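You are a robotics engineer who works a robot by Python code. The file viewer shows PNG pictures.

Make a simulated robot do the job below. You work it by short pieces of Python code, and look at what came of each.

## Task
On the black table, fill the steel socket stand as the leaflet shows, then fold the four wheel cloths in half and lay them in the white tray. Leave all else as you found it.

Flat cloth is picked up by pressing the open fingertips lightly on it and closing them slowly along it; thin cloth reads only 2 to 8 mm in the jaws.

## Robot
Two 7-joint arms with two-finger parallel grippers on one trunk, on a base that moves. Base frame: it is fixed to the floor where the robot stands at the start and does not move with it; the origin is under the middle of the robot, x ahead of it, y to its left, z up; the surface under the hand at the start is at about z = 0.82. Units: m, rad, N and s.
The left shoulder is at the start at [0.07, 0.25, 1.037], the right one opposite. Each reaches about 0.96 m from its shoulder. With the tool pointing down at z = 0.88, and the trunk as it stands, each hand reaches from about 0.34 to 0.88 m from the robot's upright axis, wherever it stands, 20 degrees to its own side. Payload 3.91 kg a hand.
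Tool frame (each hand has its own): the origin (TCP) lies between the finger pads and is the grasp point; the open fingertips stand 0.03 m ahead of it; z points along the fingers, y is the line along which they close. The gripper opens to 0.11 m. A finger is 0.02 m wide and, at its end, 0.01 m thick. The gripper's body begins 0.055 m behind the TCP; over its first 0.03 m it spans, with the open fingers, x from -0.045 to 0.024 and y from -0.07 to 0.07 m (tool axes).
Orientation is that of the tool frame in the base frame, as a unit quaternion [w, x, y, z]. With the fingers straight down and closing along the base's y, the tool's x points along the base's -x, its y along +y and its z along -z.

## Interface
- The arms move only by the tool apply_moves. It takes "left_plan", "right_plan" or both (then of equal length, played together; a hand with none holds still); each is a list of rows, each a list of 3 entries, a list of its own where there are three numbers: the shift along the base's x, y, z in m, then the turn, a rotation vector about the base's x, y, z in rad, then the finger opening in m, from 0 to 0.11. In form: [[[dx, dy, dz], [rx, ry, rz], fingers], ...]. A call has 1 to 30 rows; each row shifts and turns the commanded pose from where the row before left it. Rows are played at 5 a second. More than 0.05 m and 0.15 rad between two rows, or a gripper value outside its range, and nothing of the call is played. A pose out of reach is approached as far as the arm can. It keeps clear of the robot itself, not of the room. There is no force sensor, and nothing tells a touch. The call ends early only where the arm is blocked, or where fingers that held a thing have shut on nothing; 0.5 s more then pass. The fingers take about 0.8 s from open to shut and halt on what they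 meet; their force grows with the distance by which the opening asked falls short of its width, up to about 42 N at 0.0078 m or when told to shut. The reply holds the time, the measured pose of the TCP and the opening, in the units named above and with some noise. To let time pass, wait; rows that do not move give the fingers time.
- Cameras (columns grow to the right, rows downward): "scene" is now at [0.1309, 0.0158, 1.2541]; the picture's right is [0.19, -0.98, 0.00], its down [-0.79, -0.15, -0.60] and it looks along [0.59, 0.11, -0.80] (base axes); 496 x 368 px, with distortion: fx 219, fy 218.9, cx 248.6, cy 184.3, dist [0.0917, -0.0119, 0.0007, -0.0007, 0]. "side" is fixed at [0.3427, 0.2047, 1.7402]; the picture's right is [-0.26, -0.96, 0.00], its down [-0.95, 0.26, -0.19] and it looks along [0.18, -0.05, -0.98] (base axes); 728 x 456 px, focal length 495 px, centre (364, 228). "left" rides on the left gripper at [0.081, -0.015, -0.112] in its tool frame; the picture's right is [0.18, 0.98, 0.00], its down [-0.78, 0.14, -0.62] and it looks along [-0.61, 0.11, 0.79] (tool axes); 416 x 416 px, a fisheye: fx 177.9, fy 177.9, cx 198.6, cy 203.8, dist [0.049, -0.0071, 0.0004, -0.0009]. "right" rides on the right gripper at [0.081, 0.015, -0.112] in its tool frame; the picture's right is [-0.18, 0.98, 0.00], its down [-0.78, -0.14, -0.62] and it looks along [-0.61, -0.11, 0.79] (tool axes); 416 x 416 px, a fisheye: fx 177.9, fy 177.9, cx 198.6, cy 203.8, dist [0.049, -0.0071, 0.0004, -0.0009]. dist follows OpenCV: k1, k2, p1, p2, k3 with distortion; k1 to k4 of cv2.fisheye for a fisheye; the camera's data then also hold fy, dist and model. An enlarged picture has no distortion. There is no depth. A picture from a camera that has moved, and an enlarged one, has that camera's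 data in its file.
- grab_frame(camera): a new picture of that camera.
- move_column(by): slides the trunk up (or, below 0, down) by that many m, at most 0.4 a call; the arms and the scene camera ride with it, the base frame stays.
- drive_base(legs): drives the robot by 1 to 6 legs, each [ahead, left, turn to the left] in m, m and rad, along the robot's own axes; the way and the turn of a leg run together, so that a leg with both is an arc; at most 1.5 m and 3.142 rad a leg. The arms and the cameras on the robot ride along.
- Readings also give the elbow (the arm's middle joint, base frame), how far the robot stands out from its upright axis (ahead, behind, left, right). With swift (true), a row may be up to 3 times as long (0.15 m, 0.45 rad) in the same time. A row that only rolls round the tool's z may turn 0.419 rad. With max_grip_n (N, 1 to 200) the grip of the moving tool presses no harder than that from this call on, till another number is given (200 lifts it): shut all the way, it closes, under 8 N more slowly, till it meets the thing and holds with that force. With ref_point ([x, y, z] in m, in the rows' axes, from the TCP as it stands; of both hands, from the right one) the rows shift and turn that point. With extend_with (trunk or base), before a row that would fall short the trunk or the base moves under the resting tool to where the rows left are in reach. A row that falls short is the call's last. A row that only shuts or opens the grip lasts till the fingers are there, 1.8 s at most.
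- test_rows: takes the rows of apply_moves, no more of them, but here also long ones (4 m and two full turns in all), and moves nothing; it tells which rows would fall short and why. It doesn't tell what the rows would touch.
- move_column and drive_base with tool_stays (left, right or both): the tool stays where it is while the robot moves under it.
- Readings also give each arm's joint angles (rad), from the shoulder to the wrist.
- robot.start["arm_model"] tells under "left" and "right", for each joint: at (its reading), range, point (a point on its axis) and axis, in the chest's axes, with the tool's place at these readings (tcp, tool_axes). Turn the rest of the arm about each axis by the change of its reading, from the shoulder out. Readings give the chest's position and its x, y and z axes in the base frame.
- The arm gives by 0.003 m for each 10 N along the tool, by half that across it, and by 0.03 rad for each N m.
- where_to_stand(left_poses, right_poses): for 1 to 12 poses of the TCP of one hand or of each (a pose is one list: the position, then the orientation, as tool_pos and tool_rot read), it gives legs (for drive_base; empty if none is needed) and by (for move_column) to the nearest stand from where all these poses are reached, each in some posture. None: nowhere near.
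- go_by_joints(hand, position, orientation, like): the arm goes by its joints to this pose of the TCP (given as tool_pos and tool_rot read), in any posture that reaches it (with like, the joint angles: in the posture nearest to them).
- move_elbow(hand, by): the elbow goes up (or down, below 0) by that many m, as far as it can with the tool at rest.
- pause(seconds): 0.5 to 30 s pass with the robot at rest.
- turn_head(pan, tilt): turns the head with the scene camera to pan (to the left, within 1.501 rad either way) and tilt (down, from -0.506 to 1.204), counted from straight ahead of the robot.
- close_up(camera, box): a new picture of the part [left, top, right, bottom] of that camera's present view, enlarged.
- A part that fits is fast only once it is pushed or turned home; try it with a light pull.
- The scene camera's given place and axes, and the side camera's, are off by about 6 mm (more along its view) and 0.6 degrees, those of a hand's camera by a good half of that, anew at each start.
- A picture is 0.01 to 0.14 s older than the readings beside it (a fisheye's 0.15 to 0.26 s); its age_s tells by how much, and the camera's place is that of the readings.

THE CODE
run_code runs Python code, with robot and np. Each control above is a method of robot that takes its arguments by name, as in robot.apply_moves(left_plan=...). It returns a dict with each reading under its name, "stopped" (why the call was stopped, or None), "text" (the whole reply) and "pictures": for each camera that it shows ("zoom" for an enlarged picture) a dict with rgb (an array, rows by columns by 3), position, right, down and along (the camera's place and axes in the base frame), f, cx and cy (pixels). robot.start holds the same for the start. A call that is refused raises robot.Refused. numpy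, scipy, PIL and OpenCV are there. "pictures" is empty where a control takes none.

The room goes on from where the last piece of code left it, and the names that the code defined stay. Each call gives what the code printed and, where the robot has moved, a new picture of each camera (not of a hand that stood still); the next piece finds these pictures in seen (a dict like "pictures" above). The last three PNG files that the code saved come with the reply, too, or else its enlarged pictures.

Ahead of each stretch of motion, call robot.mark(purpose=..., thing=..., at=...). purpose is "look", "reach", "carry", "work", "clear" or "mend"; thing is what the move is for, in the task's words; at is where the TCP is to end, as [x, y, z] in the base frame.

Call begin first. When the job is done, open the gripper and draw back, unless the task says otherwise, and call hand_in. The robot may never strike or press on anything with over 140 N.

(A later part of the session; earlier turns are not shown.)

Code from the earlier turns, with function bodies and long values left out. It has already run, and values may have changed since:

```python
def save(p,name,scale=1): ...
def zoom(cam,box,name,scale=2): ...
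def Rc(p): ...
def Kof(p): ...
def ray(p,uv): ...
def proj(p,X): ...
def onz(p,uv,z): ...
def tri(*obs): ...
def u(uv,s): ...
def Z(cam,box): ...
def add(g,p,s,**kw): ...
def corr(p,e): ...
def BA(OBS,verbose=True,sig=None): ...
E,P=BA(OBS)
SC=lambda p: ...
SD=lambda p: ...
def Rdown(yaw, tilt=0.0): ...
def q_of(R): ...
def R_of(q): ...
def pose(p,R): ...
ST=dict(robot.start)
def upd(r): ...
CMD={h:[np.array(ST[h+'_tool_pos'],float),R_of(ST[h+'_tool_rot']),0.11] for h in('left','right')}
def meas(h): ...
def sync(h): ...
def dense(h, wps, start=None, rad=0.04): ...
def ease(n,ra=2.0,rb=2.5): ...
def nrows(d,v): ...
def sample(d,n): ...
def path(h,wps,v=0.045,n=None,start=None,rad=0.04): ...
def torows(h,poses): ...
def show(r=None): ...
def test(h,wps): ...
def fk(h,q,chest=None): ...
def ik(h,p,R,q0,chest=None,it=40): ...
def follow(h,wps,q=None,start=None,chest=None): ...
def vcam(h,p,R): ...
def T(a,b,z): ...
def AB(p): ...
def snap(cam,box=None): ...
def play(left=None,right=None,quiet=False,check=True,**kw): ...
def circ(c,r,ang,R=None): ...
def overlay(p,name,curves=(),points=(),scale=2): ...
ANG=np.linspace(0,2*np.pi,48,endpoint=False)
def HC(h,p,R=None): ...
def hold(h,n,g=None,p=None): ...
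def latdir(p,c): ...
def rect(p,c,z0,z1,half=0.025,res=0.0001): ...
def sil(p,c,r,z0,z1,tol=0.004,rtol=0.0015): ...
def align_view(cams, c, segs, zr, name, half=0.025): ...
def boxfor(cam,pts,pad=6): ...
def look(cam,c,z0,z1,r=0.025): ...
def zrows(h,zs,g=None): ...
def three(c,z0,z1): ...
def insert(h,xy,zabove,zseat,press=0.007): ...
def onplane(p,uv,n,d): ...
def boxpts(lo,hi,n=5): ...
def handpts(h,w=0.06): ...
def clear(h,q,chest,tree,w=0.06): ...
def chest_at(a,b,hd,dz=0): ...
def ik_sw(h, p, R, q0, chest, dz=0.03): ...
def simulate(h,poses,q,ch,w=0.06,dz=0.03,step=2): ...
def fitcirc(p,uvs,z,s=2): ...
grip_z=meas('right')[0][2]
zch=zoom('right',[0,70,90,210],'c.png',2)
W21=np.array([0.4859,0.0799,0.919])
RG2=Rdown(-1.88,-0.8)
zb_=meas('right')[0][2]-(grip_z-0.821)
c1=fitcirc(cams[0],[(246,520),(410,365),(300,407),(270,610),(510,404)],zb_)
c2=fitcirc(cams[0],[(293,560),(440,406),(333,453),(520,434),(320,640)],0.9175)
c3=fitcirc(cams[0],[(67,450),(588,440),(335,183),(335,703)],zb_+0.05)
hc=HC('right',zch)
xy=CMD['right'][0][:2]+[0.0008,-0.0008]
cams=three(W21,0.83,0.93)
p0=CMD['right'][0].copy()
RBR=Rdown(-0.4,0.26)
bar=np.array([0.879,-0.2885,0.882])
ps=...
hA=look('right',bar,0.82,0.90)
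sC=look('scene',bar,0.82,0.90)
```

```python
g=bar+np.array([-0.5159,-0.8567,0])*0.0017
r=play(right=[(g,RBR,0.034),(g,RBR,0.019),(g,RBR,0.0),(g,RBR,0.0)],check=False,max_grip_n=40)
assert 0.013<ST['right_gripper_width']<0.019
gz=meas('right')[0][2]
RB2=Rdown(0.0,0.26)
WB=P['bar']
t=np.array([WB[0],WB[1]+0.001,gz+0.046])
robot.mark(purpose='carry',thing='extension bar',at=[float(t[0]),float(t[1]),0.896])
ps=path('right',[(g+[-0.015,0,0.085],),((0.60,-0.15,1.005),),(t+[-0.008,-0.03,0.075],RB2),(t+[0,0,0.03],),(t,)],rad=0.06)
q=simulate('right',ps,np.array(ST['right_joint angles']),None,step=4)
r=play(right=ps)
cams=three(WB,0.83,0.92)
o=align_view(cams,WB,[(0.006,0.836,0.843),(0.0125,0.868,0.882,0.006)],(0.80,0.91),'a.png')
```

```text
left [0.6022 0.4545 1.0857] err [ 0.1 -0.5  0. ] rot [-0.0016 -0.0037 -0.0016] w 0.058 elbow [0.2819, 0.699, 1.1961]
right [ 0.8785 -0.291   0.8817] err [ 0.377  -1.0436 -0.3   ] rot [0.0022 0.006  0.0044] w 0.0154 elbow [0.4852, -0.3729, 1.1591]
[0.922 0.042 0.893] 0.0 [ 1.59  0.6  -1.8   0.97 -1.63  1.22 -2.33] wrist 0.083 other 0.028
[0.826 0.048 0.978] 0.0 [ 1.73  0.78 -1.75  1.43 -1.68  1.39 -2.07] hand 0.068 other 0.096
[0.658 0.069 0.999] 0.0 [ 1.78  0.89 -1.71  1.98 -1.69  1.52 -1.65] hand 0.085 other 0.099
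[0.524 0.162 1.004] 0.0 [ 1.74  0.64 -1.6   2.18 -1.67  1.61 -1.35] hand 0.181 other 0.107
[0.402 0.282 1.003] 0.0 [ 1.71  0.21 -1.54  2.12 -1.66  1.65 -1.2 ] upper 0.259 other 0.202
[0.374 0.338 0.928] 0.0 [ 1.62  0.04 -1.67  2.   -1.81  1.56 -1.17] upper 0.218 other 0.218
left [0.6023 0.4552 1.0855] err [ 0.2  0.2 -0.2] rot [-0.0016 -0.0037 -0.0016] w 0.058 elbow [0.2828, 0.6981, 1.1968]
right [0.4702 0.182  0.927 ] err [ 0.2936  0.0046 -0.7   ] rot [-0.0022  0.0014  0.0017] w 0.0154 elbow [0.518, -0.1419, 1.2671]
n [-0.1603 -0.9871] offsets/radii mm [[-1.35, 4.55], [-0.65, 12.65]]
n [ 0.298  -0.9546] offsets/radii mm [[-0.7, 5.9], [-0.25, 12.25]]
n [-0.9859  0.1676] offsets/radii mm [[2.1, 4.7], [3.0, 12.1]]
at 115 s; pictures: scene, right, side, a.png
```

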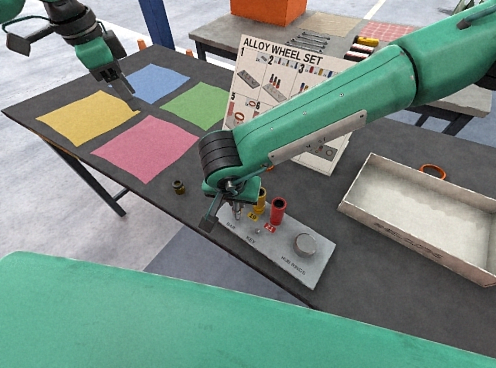

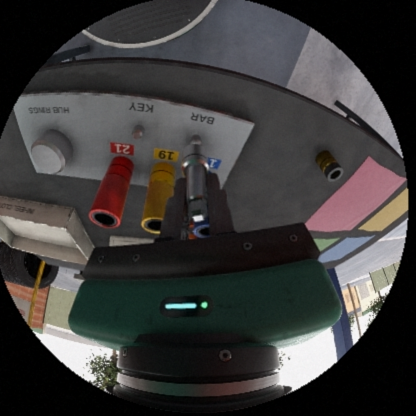

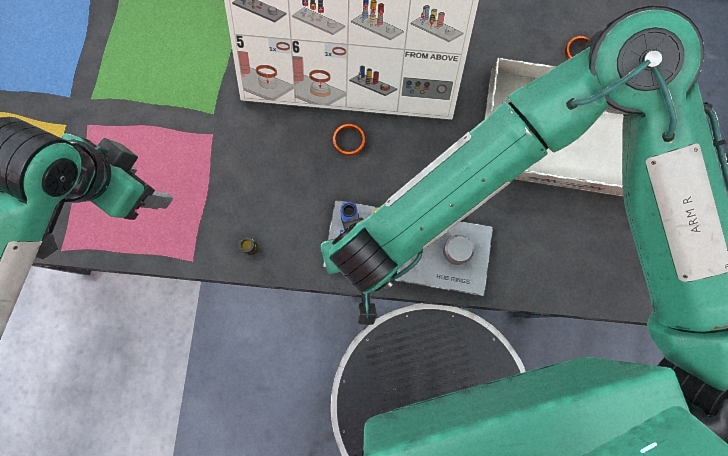

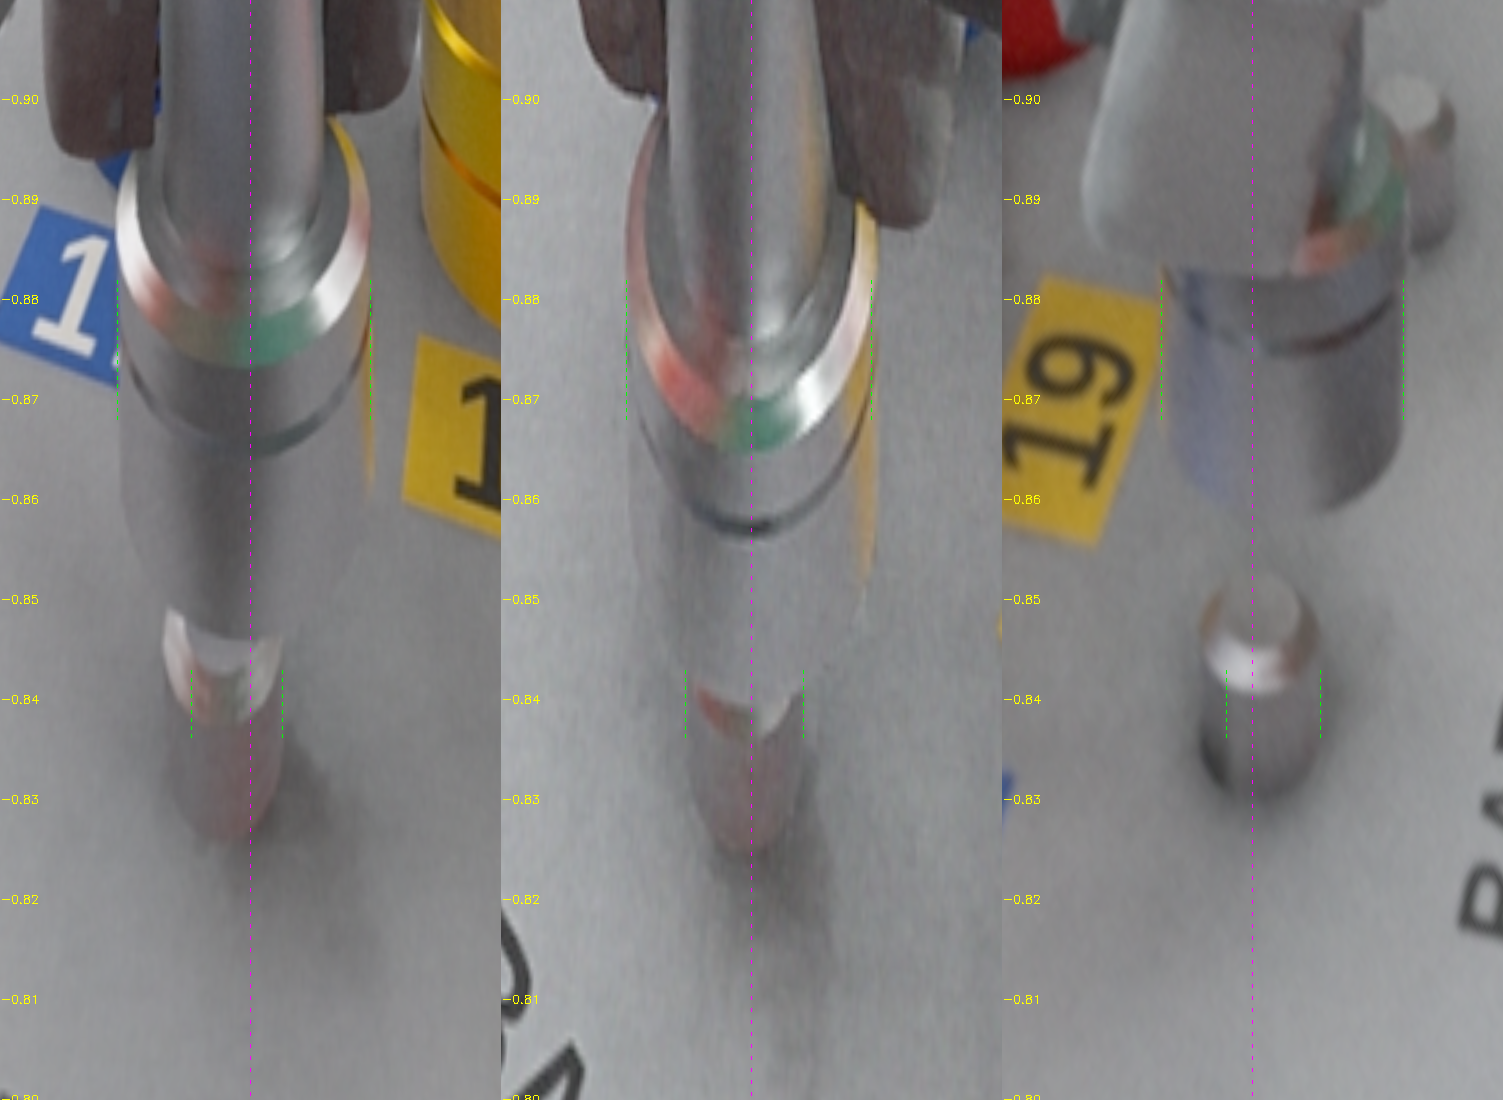

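```python
xy=CMD['right'][0][:2]+[0.00255,0.0017]
r=play(right=insert('right',xy,0.911,0.897),check=False)
if abs(meas('right')[0][2]-0.897)<0.002:
    robot.mark(purpose='work',thing='extension bar',at=[float(xy[0]),float(xy[1]),0.895])
    r=play(right=zrows('right',[0.893,0.8895,0.8895,0.893]),check=False)
cams=three(WB,0.83,0.92)
o=align_view(cams,WB,[(0.0125,0.838,0.85,0.006)],(0.80,0.89),'a.png')
```

```text
left [0.6023 0.4552 1.0854] err [ 0.2  0.2 -0.3] rot [-0.0016 -0.0037 -0.0016] w 0.058 elbow [0.2828, 0.6981, 1.1968]
right [0.4728 0.1839 0.8959] err [ 0.3436  0.2046 -1.1   ] rot [-0.0022  0.0014  0.0017] w 0.0154 elbow [0.5228, -0.133, 1.247]
left [0.6019 0.4551 1.0852] err [-0.2  0.1 -0.5] rot [-0.0017 -0.0036  0.0002] w 0.058 elbow [0.2831, 0.698, 1.196]
right [0.4725 0.1834 0.8955] err [ 0.0436 -0.2954  2.5   ] rot [0.002  0.0034 0.0003] w 0.0154 elbow [0.5221, -0.1331, 1.2489]
n [-0.1743 -0.9847] offsets/radii mm [[-2.8, 12.8]]
n [ 0.2988 -0.9543] offsets/radii mm [[-1.0, 12.5]]
n [-0.9859  0.1672] offsets/radii mm [[0.9, 12.6]]
at 118 s; pictures: scene, right, side, a.png
```

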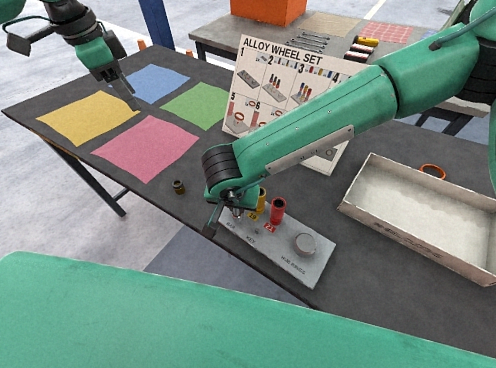

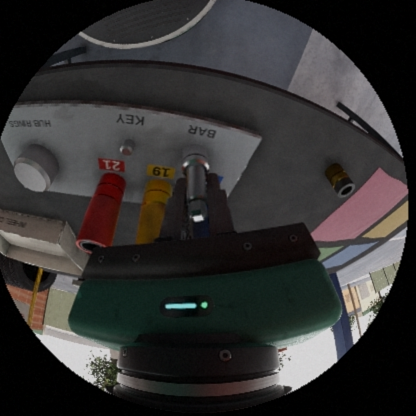

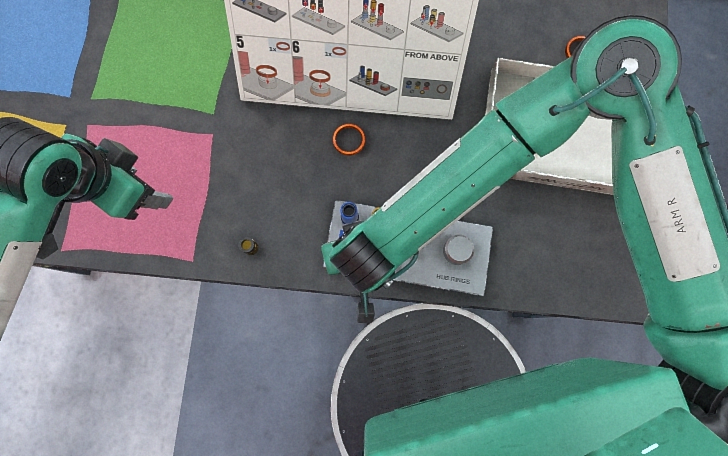

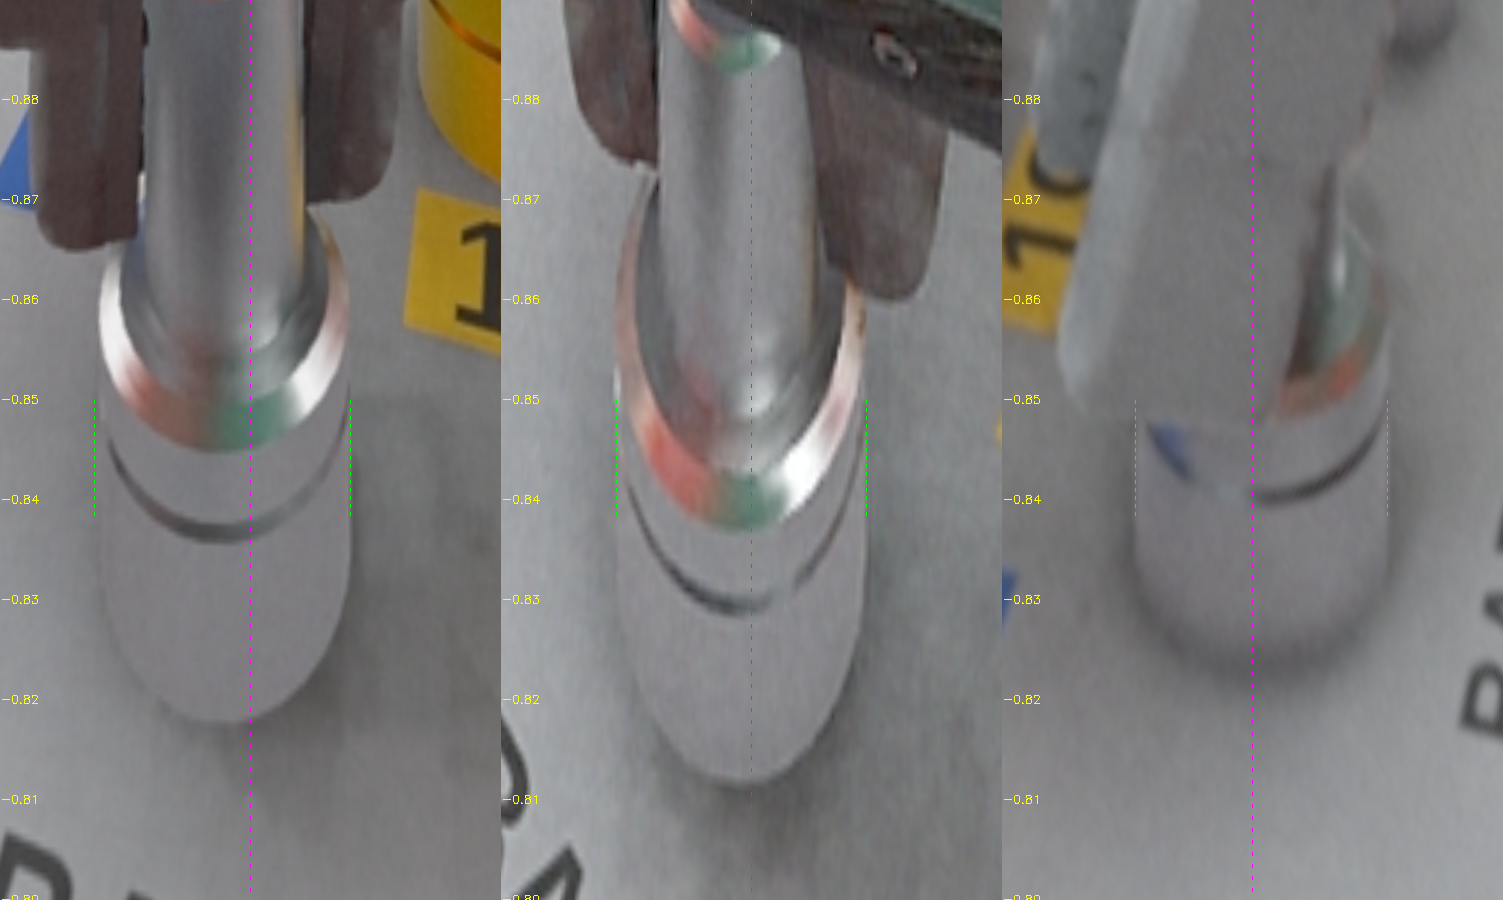

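```python
robot.mark(purpose='clear',thing='extension bar',at=[0.468,0.18,0.98])
r=play(right=zrows('right',[0.8955,0.8955],g=0.046),check=False,quiet=True)
p0=CMD['right'][0].copy()
RR2=Rdown(-0.365,0.0)
rg2=np.array([0.748,-0.3615,0.8535])
robot.mark(purpose='reach',thing='hub ring',at=list(rg2))
ps=path('right',[(p0+[-0.006,-0.002,0.095],),((0.58,-0.10,1.0),Rdown(-0.2,0.12),0.07),(rg2+[-0.01,0.01,0.10],RR2,0.088),(rg2+[0,0,0.05],),(rg2+[0,0,0.012],)],rad=0.04)
q=simulate('right',ps,np.array(ST['right_joint angles']),None,step=5,dz=0.1)
r=play(right=ps)
hA=look('right',rg2,0.82,0.835,r=0.055)
p,R=meas('right');w=ST['right_gripper_width']
overlay(hA,'a.png',[[p+R.apply([x,s*w/2,z]) for z in np.linspace(-0.0,0.03,20)] for s in(1,-1) for x in(0.01,)]+[circ((p[0],p[1],0.831),0.0305,ANG)])
```

```text
[0.375 0.34  0.907] 0.0 [ 1.78 -0.   -1.85  1.99 -1.74  1.33 -1.12] upper 0.249 other 0.231
[0.457 0.243 0.994] 0.0 [ 1.91  0.37 -1.77  2.12 -1.54  1.39 -1.32] hand 0.221 other 0.144
[0.613 0.087 0.993] 0.0 [ 2.04  0.81 -2.02  2.01 -1.42  1.32 -1.8 ] hand 0.113 other 0.094
[ 0.788 -0.045  0.959] 0.0 [ 2.02  0.87 -2.24  1.48 -1.25  1.29 -2.33] hand 0.161 other 0.061
[ 0.828 -0.071  0.866] 0.0 [ 1.83  0.82 -2.25  1.28 -1.24  1.16 -2.45] wrist 0.184 other 0.054
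left [0.602  0.4542 1.0857] err [-0.1 -0.8  0. ] rot [-0.0016 -0.0037 -0.0016] w 0.058 elbow [0.282, 0.6989, 1.196]
right [ 0.7475 -0.3621  0.864 ] err [-0.5 -0.6 -1.5] rot [0.0043 0.0012 0.0031] w 0.0883 elbow [0.4059, -0.468, 1.1681]
at 123 s; pictures: scene, right, side, a.png
```

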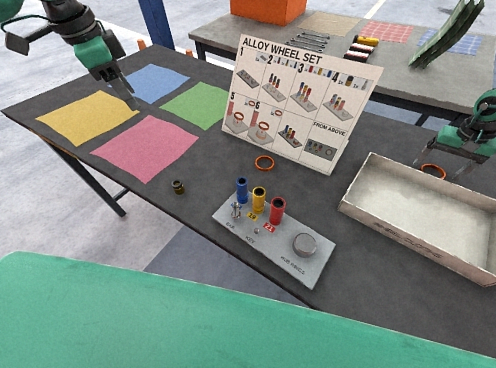

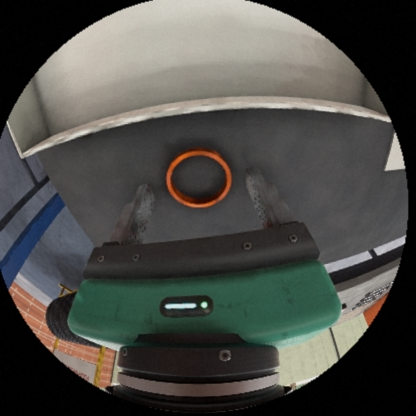

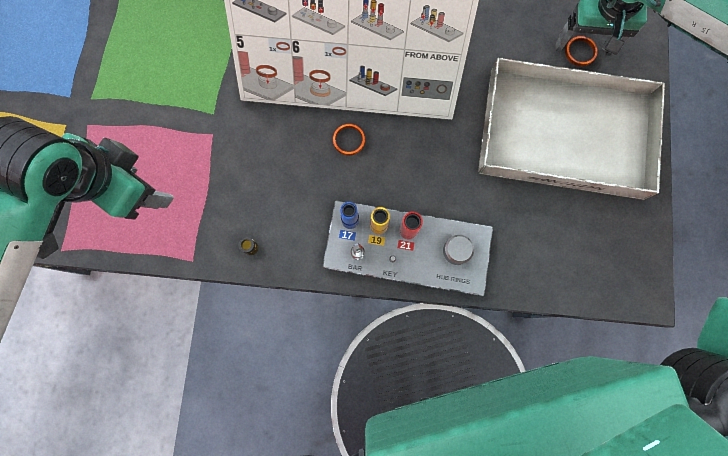

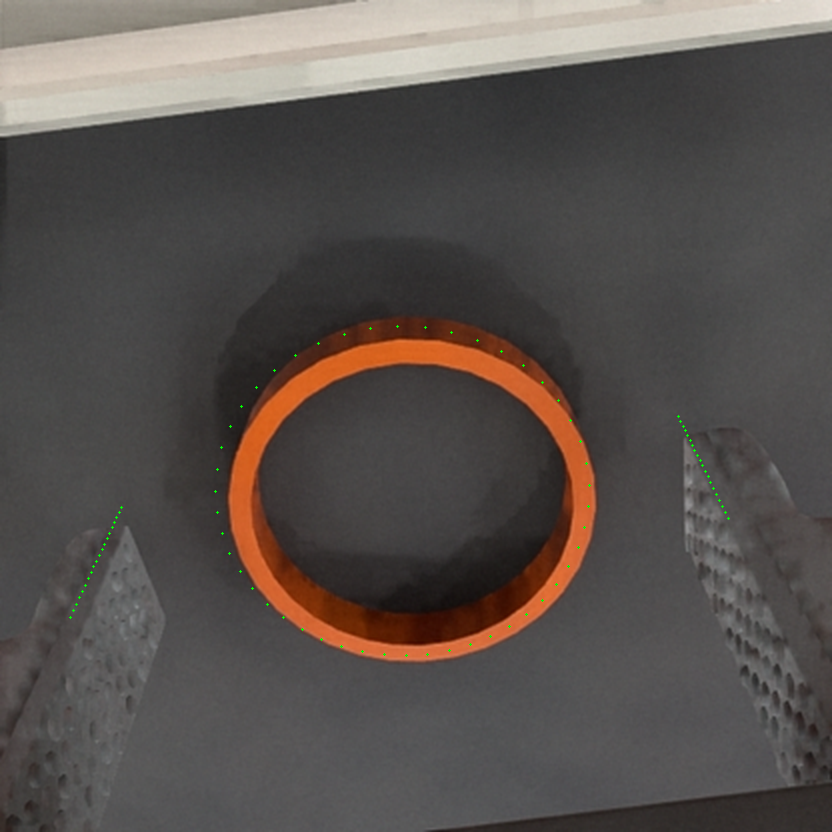

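```python
ring2c=fitcirc(hA,[(229,500),(596,497),(415,338),(410,662)],0.831);print(ring2c)
RK=Rdown(-0.7,0.2)
key=np.array([0.5315,0.3735,0.8595])
robot.mark(purpose='reach',thing='wheel key',at=list(key))
r=play(left=path('left',[(key+[-0.004,0.008,0.07],RK,0.058),(key,)],rad=0.05))
hA=look('left',key,0.82,0.865);sC=look('scene',key,0.82,0.865)
o=align_view([hA,sC],key,[(0.014,0.826,0.85,0.006)],(0.78,0.89),'a.png',half=0.04)
```

```text
(array([ 0.7497, -0.3615,  0.831 ]), np.float64(0.030267876904765584))
left [0.5309 0.3723 0.8598] err [-0.6 -1.2  0.3] rot [ 0.0036 -0.0041 -0.0034] w 0.058 elbow [0.301, 0.696, 1.1399]
right [ 0.7477 -0.3624  0.8644] err [-0.3 -0.9 -1.1] rot [ 0.0059 -0.0011  0.0031] w 0.0883 elbow [0.4069, -0.4682, 1.169]
n [-0.5104 -0.8599] offsets/radii mm [[1.95, 14.15]]
n [ 0.6437 -0.7653] offsets/radii mm [[3.95, 14.65]]
at 125 s; pictures: scene, left, side, a.png
```

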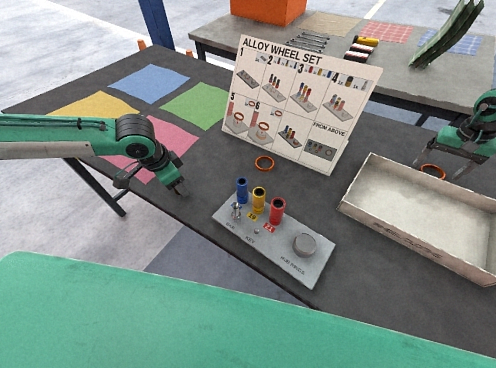

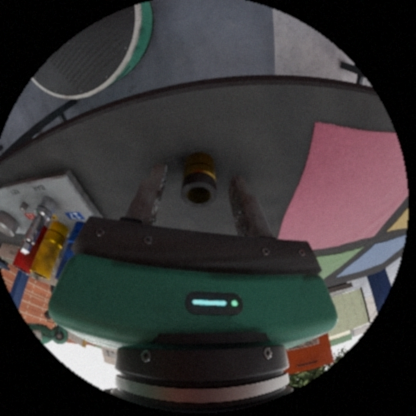

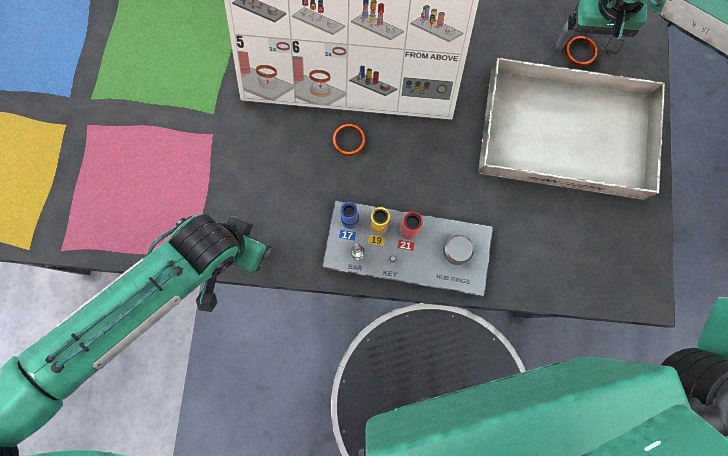

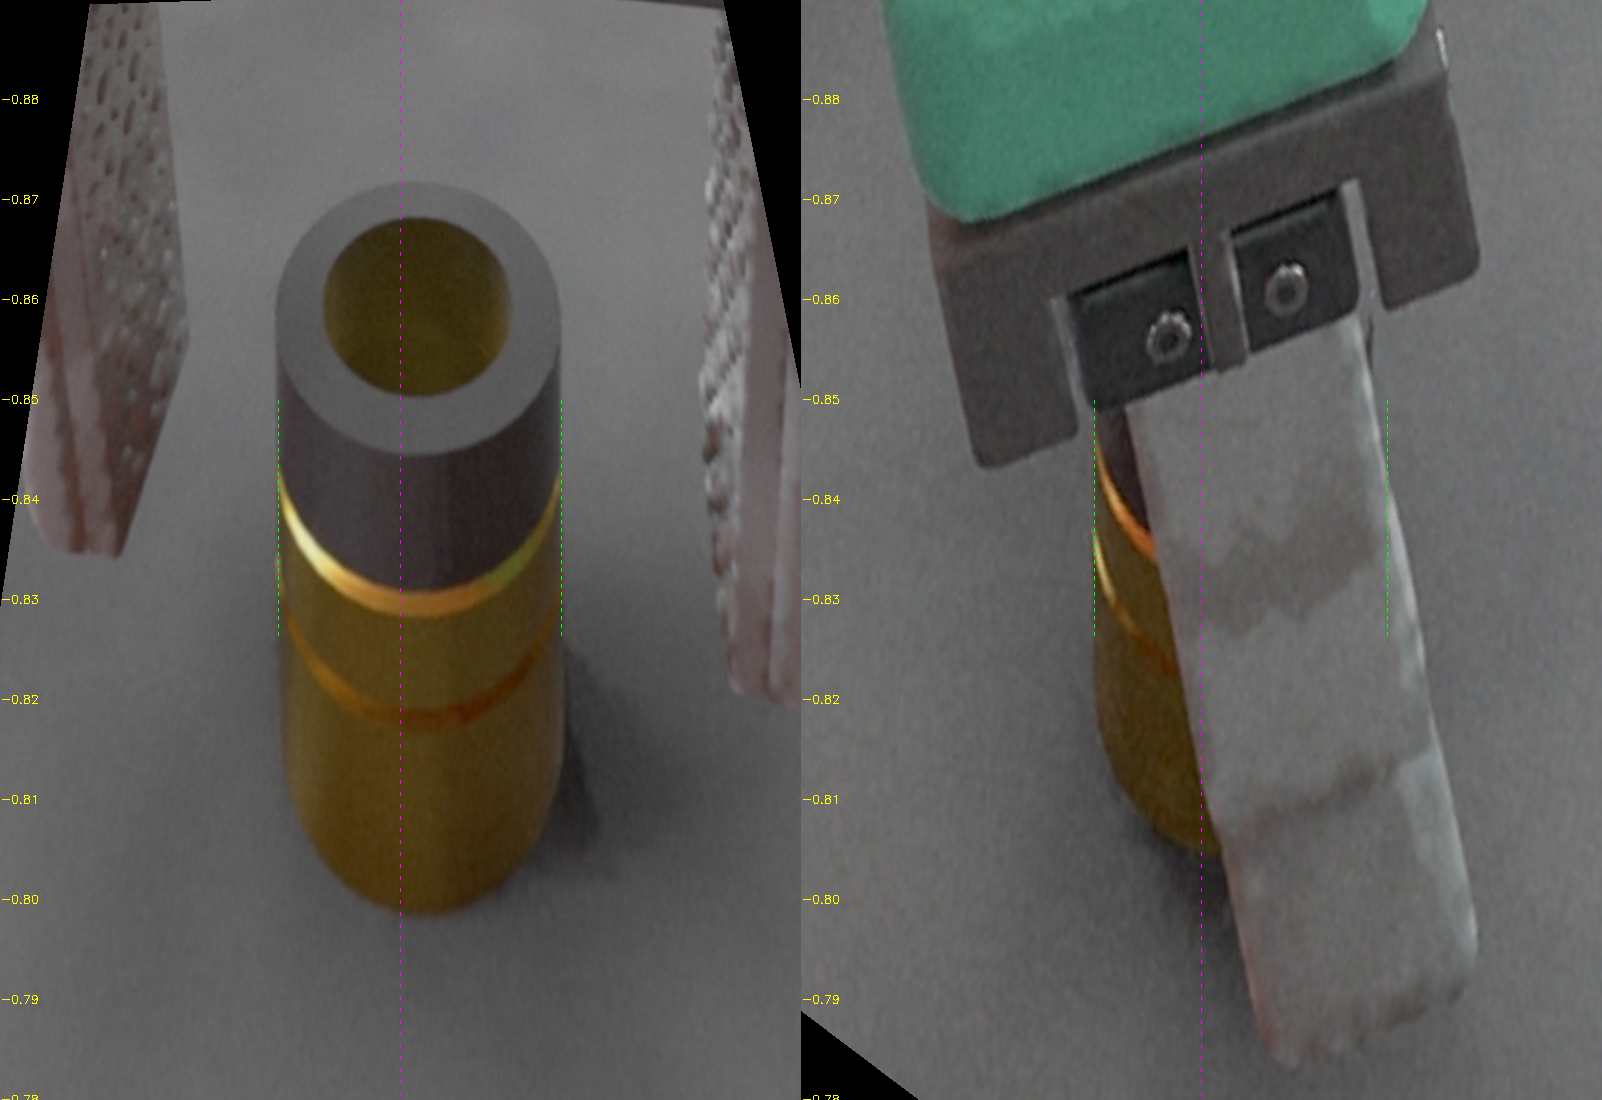

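```python
g=key+[-0.0002,-0.0003,0]
r=play(left=[(g,RK,0.035),(g,RK,0.0),(g,RK,0.0)],check=False,max_grip_n=40)
assert 0.025<ST['left_gripper_width']<0.030
gz=meas('left')[0][2]
WK=P['key']
t=np.array([WK[0]-0.002,WK[1]+0.002,gz+0.048])
robot.mark(purpose='carry',thing='wheel key',at=[float(t[0]),float(t[1]),0.874])
r=play(left=path('left',[(g+[-0.01,-0.015,0.11],),(t+[-0.006,0.02,0.085],),(t+[0,0,0.035],),(t,)],rad=0.05))
cams=[look(k,WK,0.83,0.91) for k in('left','scene')]
o=align_view(cams,WK,[(0.006,0.829,0.838,0.006),(0.014,0.862,0.88,0.007)],(0.80,0.91),'a.png')
```

```text
left [0.5308 0.3719 0.86  ] err [-0.5 -1.3  0.5] rot [ 0.0024 -0.0015 -0.0036] w 0.0276 elbow [0.301, 0.696, 1.1399]
right [ 0.7477 -0.3623  0.8643] err [-0.3 -0.8 -1.2] rot [0.0043 0.0012 0.0031] w 0.0883 elbow [0.4069, -0.4682, 1.169]
left [0.4398 0.1225 0.908 ] err [-0.5121 -2.1273  0.    ] rot [-0.0001 -0.0027 -0.0037] w 0.0276 elbow [0.501, 0.493, 1.1902]
right [ 0.7479 -0.3634  0.864 ] err [-0.1 -1.9 -1.5] rot [ 0.0059 -0.0011  0.0031] w 0.0883 elbow [0.406, -0.4691, 1.1679]
n [-0.5116 -0.8592] offsets/radii mm [[4.25, 6.25], [1.95, 14.45]]
n [ 0.1249 -0.9922] offsets/radii mm [[-0.55, 5.95], [0.85, 15.15]]
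at 129 s; pictures: scene, left, side, a.png
```

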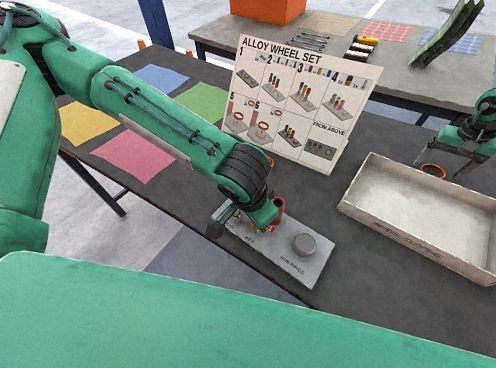

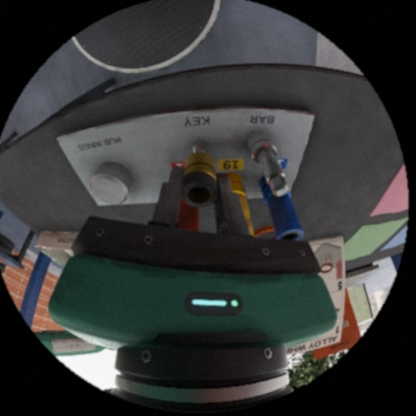

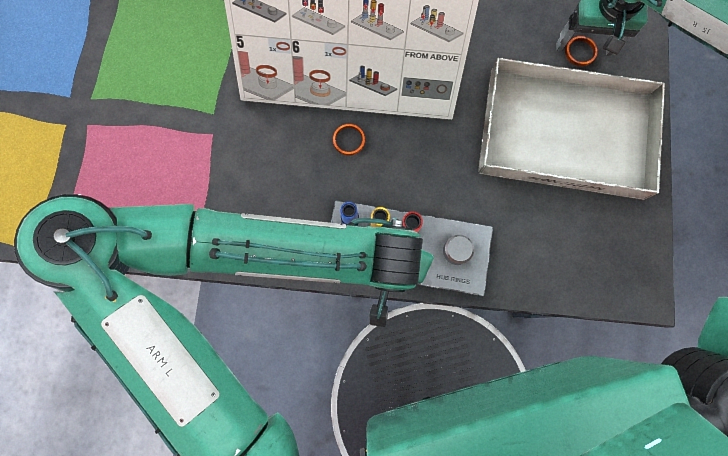

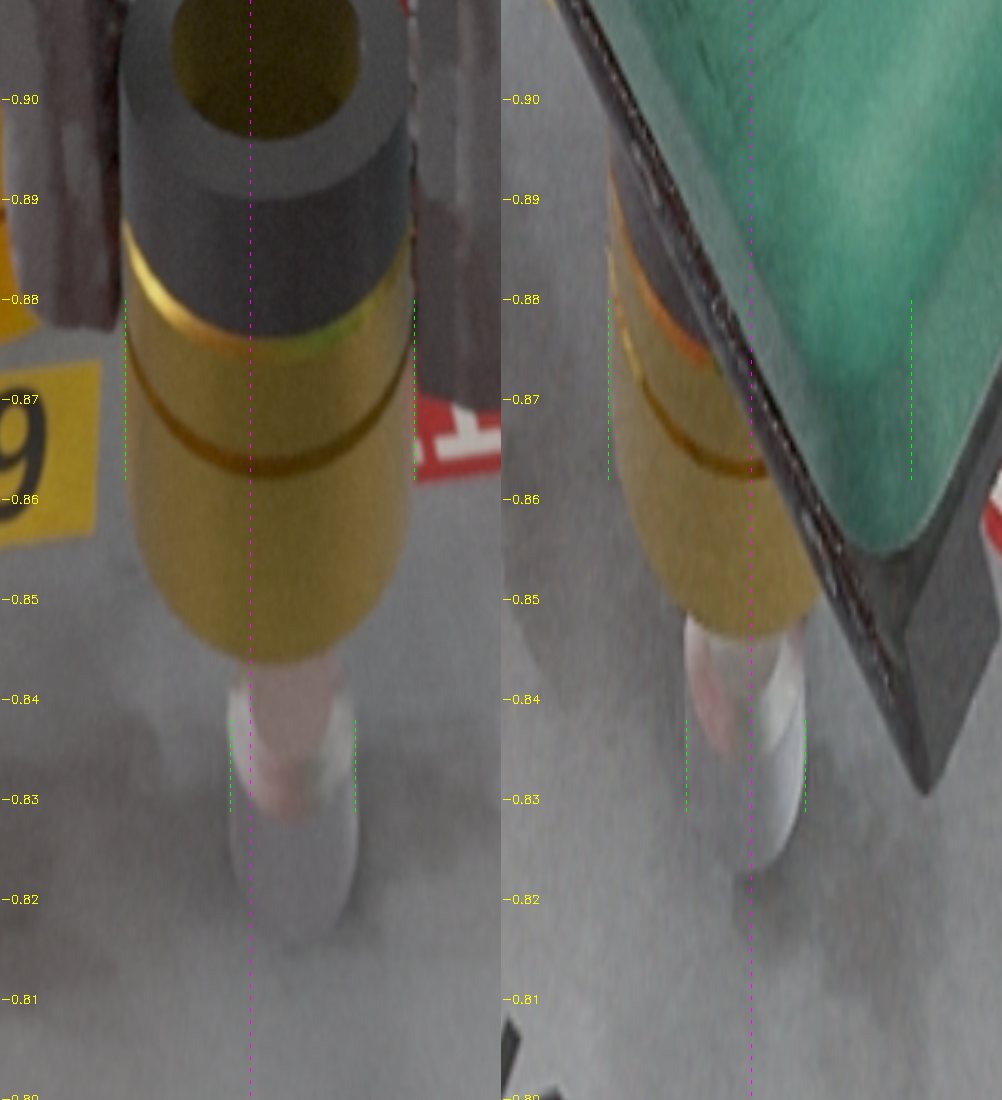

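```python
xy=CMD['left'][0][:2]+[-0.0036,-0.0002]
r=play(left=insert('left',xy,0.890,0.8755),check=False)
if abs(meas('left')[0][2]-0.876)<0.002:
    robot.mark(purpose='work',thing='wheel key',at=[float(xy[0]),float(xy[1]),0.874])
    r=play(left=zrows('left',[0.8715,0.868,0.868,0.8715]),check=False)
cams=[look(k,WK,0.82,0.89) for k in('left','scene')]
o=align_view(cams,WK,[(0.014,0.83,0.845,0.007)],(0.78,0.88),'a.png')
```

```text
left [0.436  0.1229 0.8756] err [-0.7121 -1.5273  0.1   ] rot [-0.0033 -0.0057 -0.0038] w 0.0276 elbow [0.5059, 0.49, 1.165]
right [ 0.748  -0.3636  0.8638] err [ 0.  -2.1 -1.7] rot [ 0.0059 -0.0011  0.0031] w 0.0883 elbow [0.406, -0.4691, 1.1679]
left [0.4361 0.1226 0.8747] err [-0.6121 -1.8273  3.2   ] rot [-0.004  -0.0013 -0.0022] w 0.0276 elbow [0.5061, 0.4899, 1.1639]
right [ 0.748  -0.3634  0.8635] err [ 0.  -1.9 -2. ] rot [ 0.0059 -0.0011  0.0031] w 0.0883 elbow [0.4061, -0.4679, 1.168]
n [-0.5015 -0.8652] offsets/radii mm [[3.6, 15.0]]
n [ 0.1271 -0.9919] offsets/radii mm [[0.4, 15.5]]
at 132 s; pictures: scene, left, side, a.png
```

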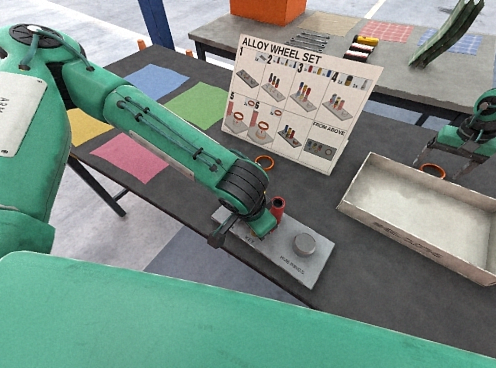

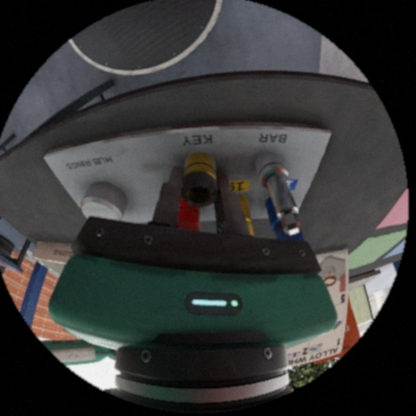

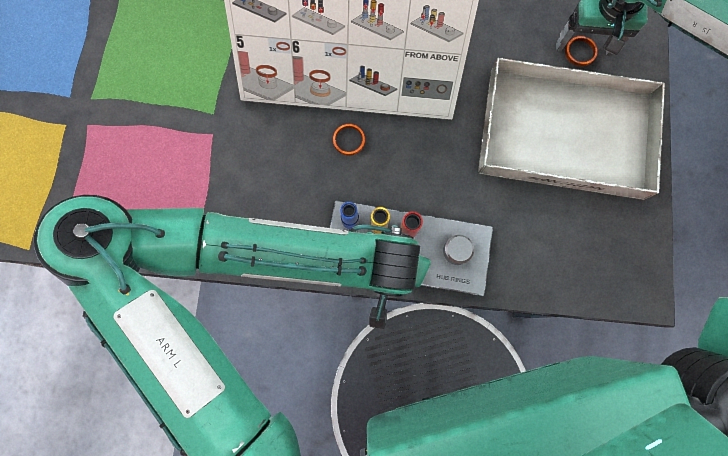

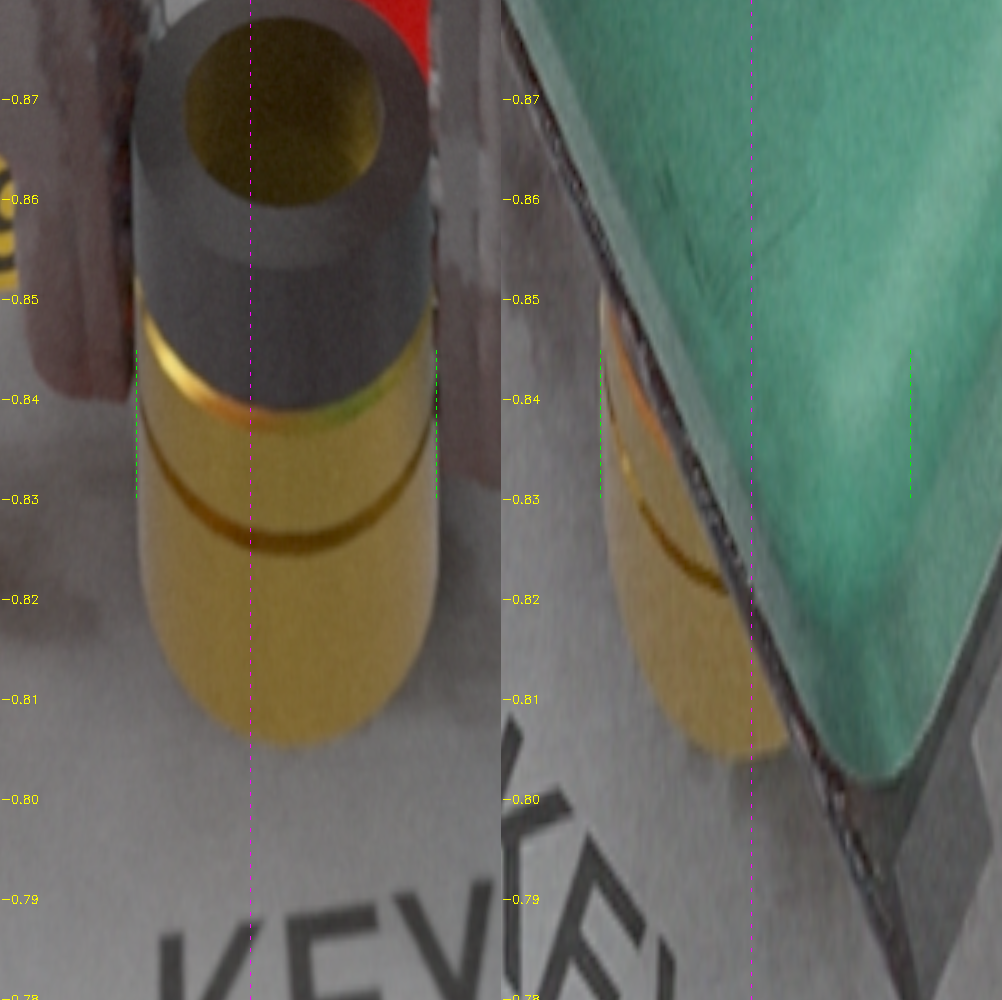

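```python
robot.mark(purpose='clear',thing='wheel key',at=[0.436,0.124,0.98])
r=play(left=zrows('left',[0.8745,0.8745],g=0.044),check=False,quiet=True)
p0=CMD['left'][0].copy()
RR1=Rdown(-0.6,0.0)
rg1=np.array([0.6885,0.1425,0.8535])
robot.mark(purpose='reach',thing='hub ring',at=list(rg1))
ps=path('left',[(p0+[-0.003,0.002,0.125],),(rg1+[-0.025,0.005,0.135],RR1,0.088),(rg1+[0,0,0.06],),(rg1+[0,0,0.012],)],rad=0.035)
q=simulate('left',ps,np.array(ST['left_joint angles']),None,step=5,dz=0.1,w=0.088)
r=play(left=ps)
hL=look('left',rg1,0.82,0.835,r=0.055)
p,R=meas('left');w=ST['left_gripper_width']
overlay(hL,'b.png',[[p+R.apply([x,s*w/2,z]) for z in np.linspace(-0.0,0.03,20)] for s in(1,-1) for x in(0.01,)]+[circ((p[0],p[1],0.831),0.0303,ANG)])
g=np.array([0.7495,-0.3612,0.854])
robot.mark(purpose='reach',thing='hub ring',at=list(g))
r=play(right=[(g+[0,0,0.005],RR2,0.082),(g,RR2,0.074),(g,RR2,0.066)],check=False,max_grip_n=20)
if abs(meas('right')[0][2]-0.853)<0.002:
    r=play(right=[(g,RR2,0.0)],check=False)
hA=look('right',g,0.82,0.835,r=0.045);save(hA,'a.png',2)
```

```text
[0.363 0.272 0.886] 0.0 [ 1.78  0.44 -1.98  2.37  1.27 -1.15  1.29] hand 0.262 other 0.213
[0.448 0.316 0.995] 0.0 [ 1.94  0.52 -1.83  2.1   1.73 -1.28  0.88] hand 0.226 other 0.198
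[0.592 0.379 0.901] 0.0 [ 1.8   0.35 -2.01  1.55  1.81 -1.22  0.51] hand 0.06 other 0.196
[0.592 0.379 0.866] 0.0 [ 1.75  0.33 -2.04  1.53  1.77 -1.17  0.51] hand 0.043 other 0.196
left [0.688  0.1415 0.8649] err [-0.5 -1.  -0.6] rot [ 0.0019 -0.0006 -0.0011] w 0.0879 elbow [0.518, 0.4611, 1.1512]
right [ 0.7479 -0.3634  0.8639] err [-0.1 -1.9 -1.6] rot [ 0.0059 -0.0011  0.0031] w 0.0883 elbow [0.4059, -0.4692, 1.1689]
left [0.6879 0.1416 0.8653] err [-0.6 -0.9 -0.2] rot [ 0.0019 -0.0006 -0.0011] w 0.0879 elbow [0.5179, 0.461, 1.152]
right [ 0.7502 -0.3616  0.8532] err [ 0.7 -0.4 -0.8] rot [0.0031 0.0055 0.0071] w 0.0653 elbow [0.4109, -0.4648, 1.164]
left [0.6879 0.1416 0.8653] err [-0.6 -0.9 -0.2] rot [ 0.0019 -0.0006 -0.0011] w 0.0879 elbow [0.5179, 0.461, 1.152]
right [ 0.7498 -0.3617  0.8536] err [ 0.3 -0.5 -0.4] rot [ 0.002  -0.0004  0.0051] w 0.0598 elbow [0.409, -0.4659, 1.1637]
at 139 s; pictures: scene, right, left, side, b.png, a.png
```

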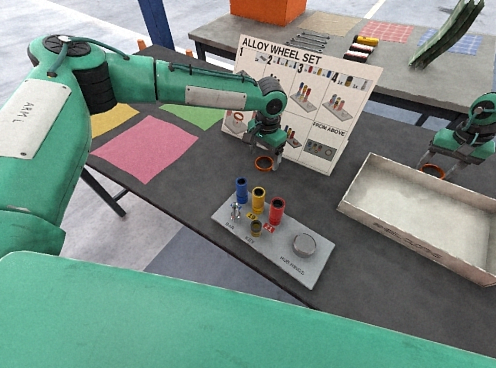

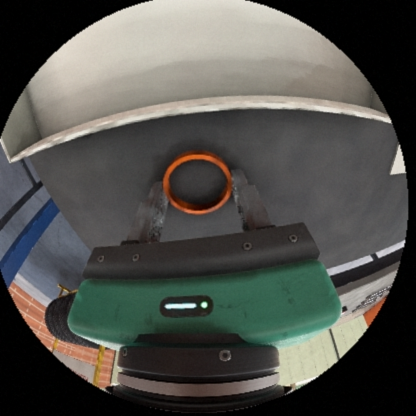

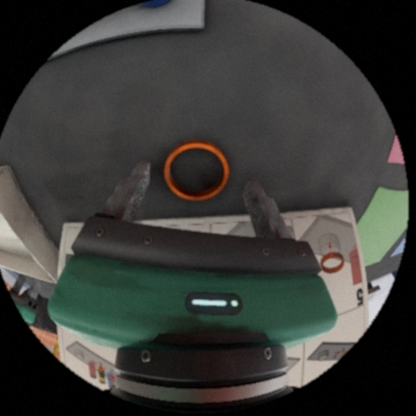

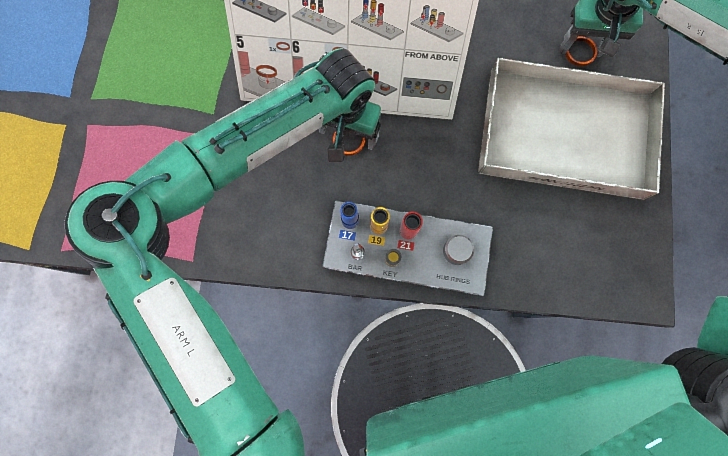

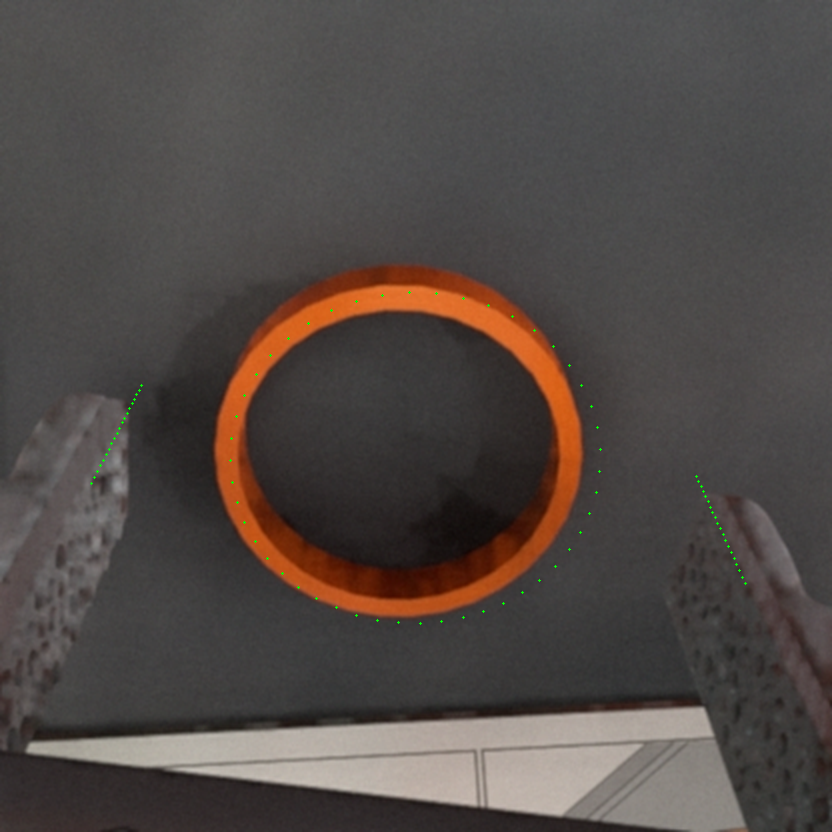

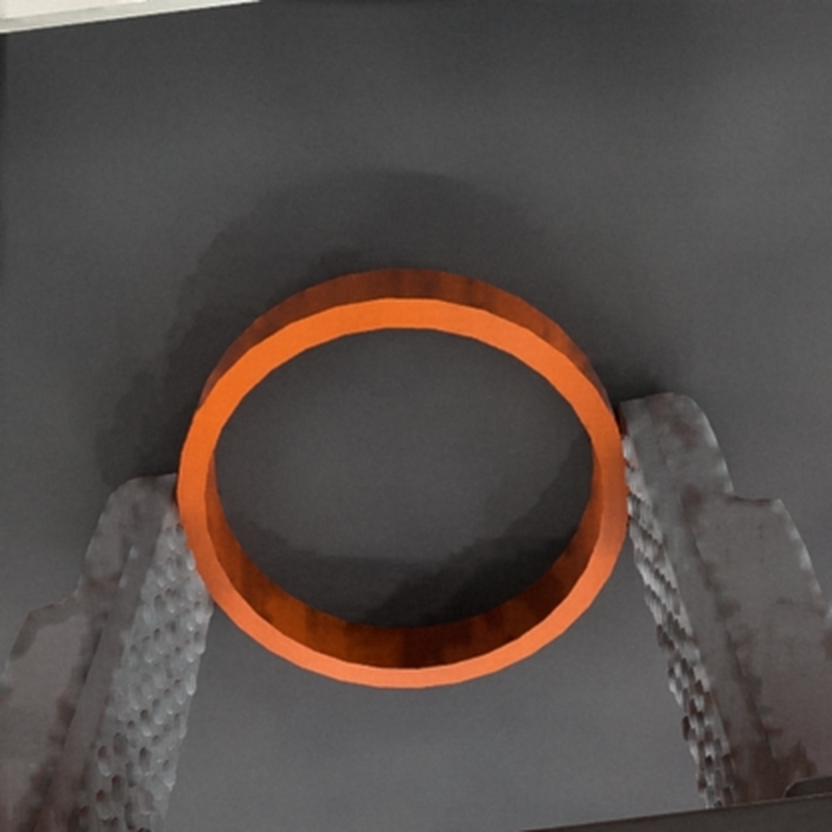

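```python
ring1c=fitcirc(hL,[(214,452),(582,452),(398,284),(398,618)],0.831);print(ring1c)
gz=meas('right')[0][2];rp=meas('right')
rc=fitcirc(hA,[(177,495),(627,490),(405,297),(400,688)],0.831);ringT=rp[1].inv().apply(rc[0]-rp[0]);print(rc,ringT)
RH=Rdown(0.6,0.0);WH=P['hub']
t=np.array([WH[0]+0.001,WH[1]+0.003,0.909])
robot.mark(purpose='carry',thing='hub ring',at=[float(t[0]),float(t[1]),0.8675])
ps=path('right',[(g+[0,0,0.10],),(t+[0.03,-0.04,0.05],RH),(t,RH)],rad=0.05)
r=play(right=ps)
print(ST['right_joint angles'])
hA=look('right',WH,0.835,0.89,r=0.04);save(hA,'a.png',2)
sC=look('scene',WH,0.835,0.89,r=0.04);save(sC,'b.png',2)
sD=look('side',WH,0.835,0.89,r=0.04);save(sD,'c.png',1.5)
```

```text
(array([0.6857, 0.1394, 0.831 ]), np.float64(0.03013710037307171))
(array([ 0.7506, -0.362 ,  0.831 ]), np.float64(0.030414558434197558)) [-0.0009 -0.0001  0.0226]
left [0.6878 0.142  0.8654] err [-0.7 -0.5 -0.1] rot [ 0.      0.     -0.0011] w 0.0879 elbow [0.518, 0.4609, 1.1511]
right [0.4268 0.006  0.9081] err [ 0.8569 -1.028  -0.9   ] rot [0.0032 0.0031 0.0011] w 0.0598 elbow [0.494, -0.336, 1.2259]
[1.841, 0.471, -1.948, 2.349, -1.574, 1.22, -1.908]
at 144 s; pictures: scene, right, side, a.png, b.png, c.png
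```

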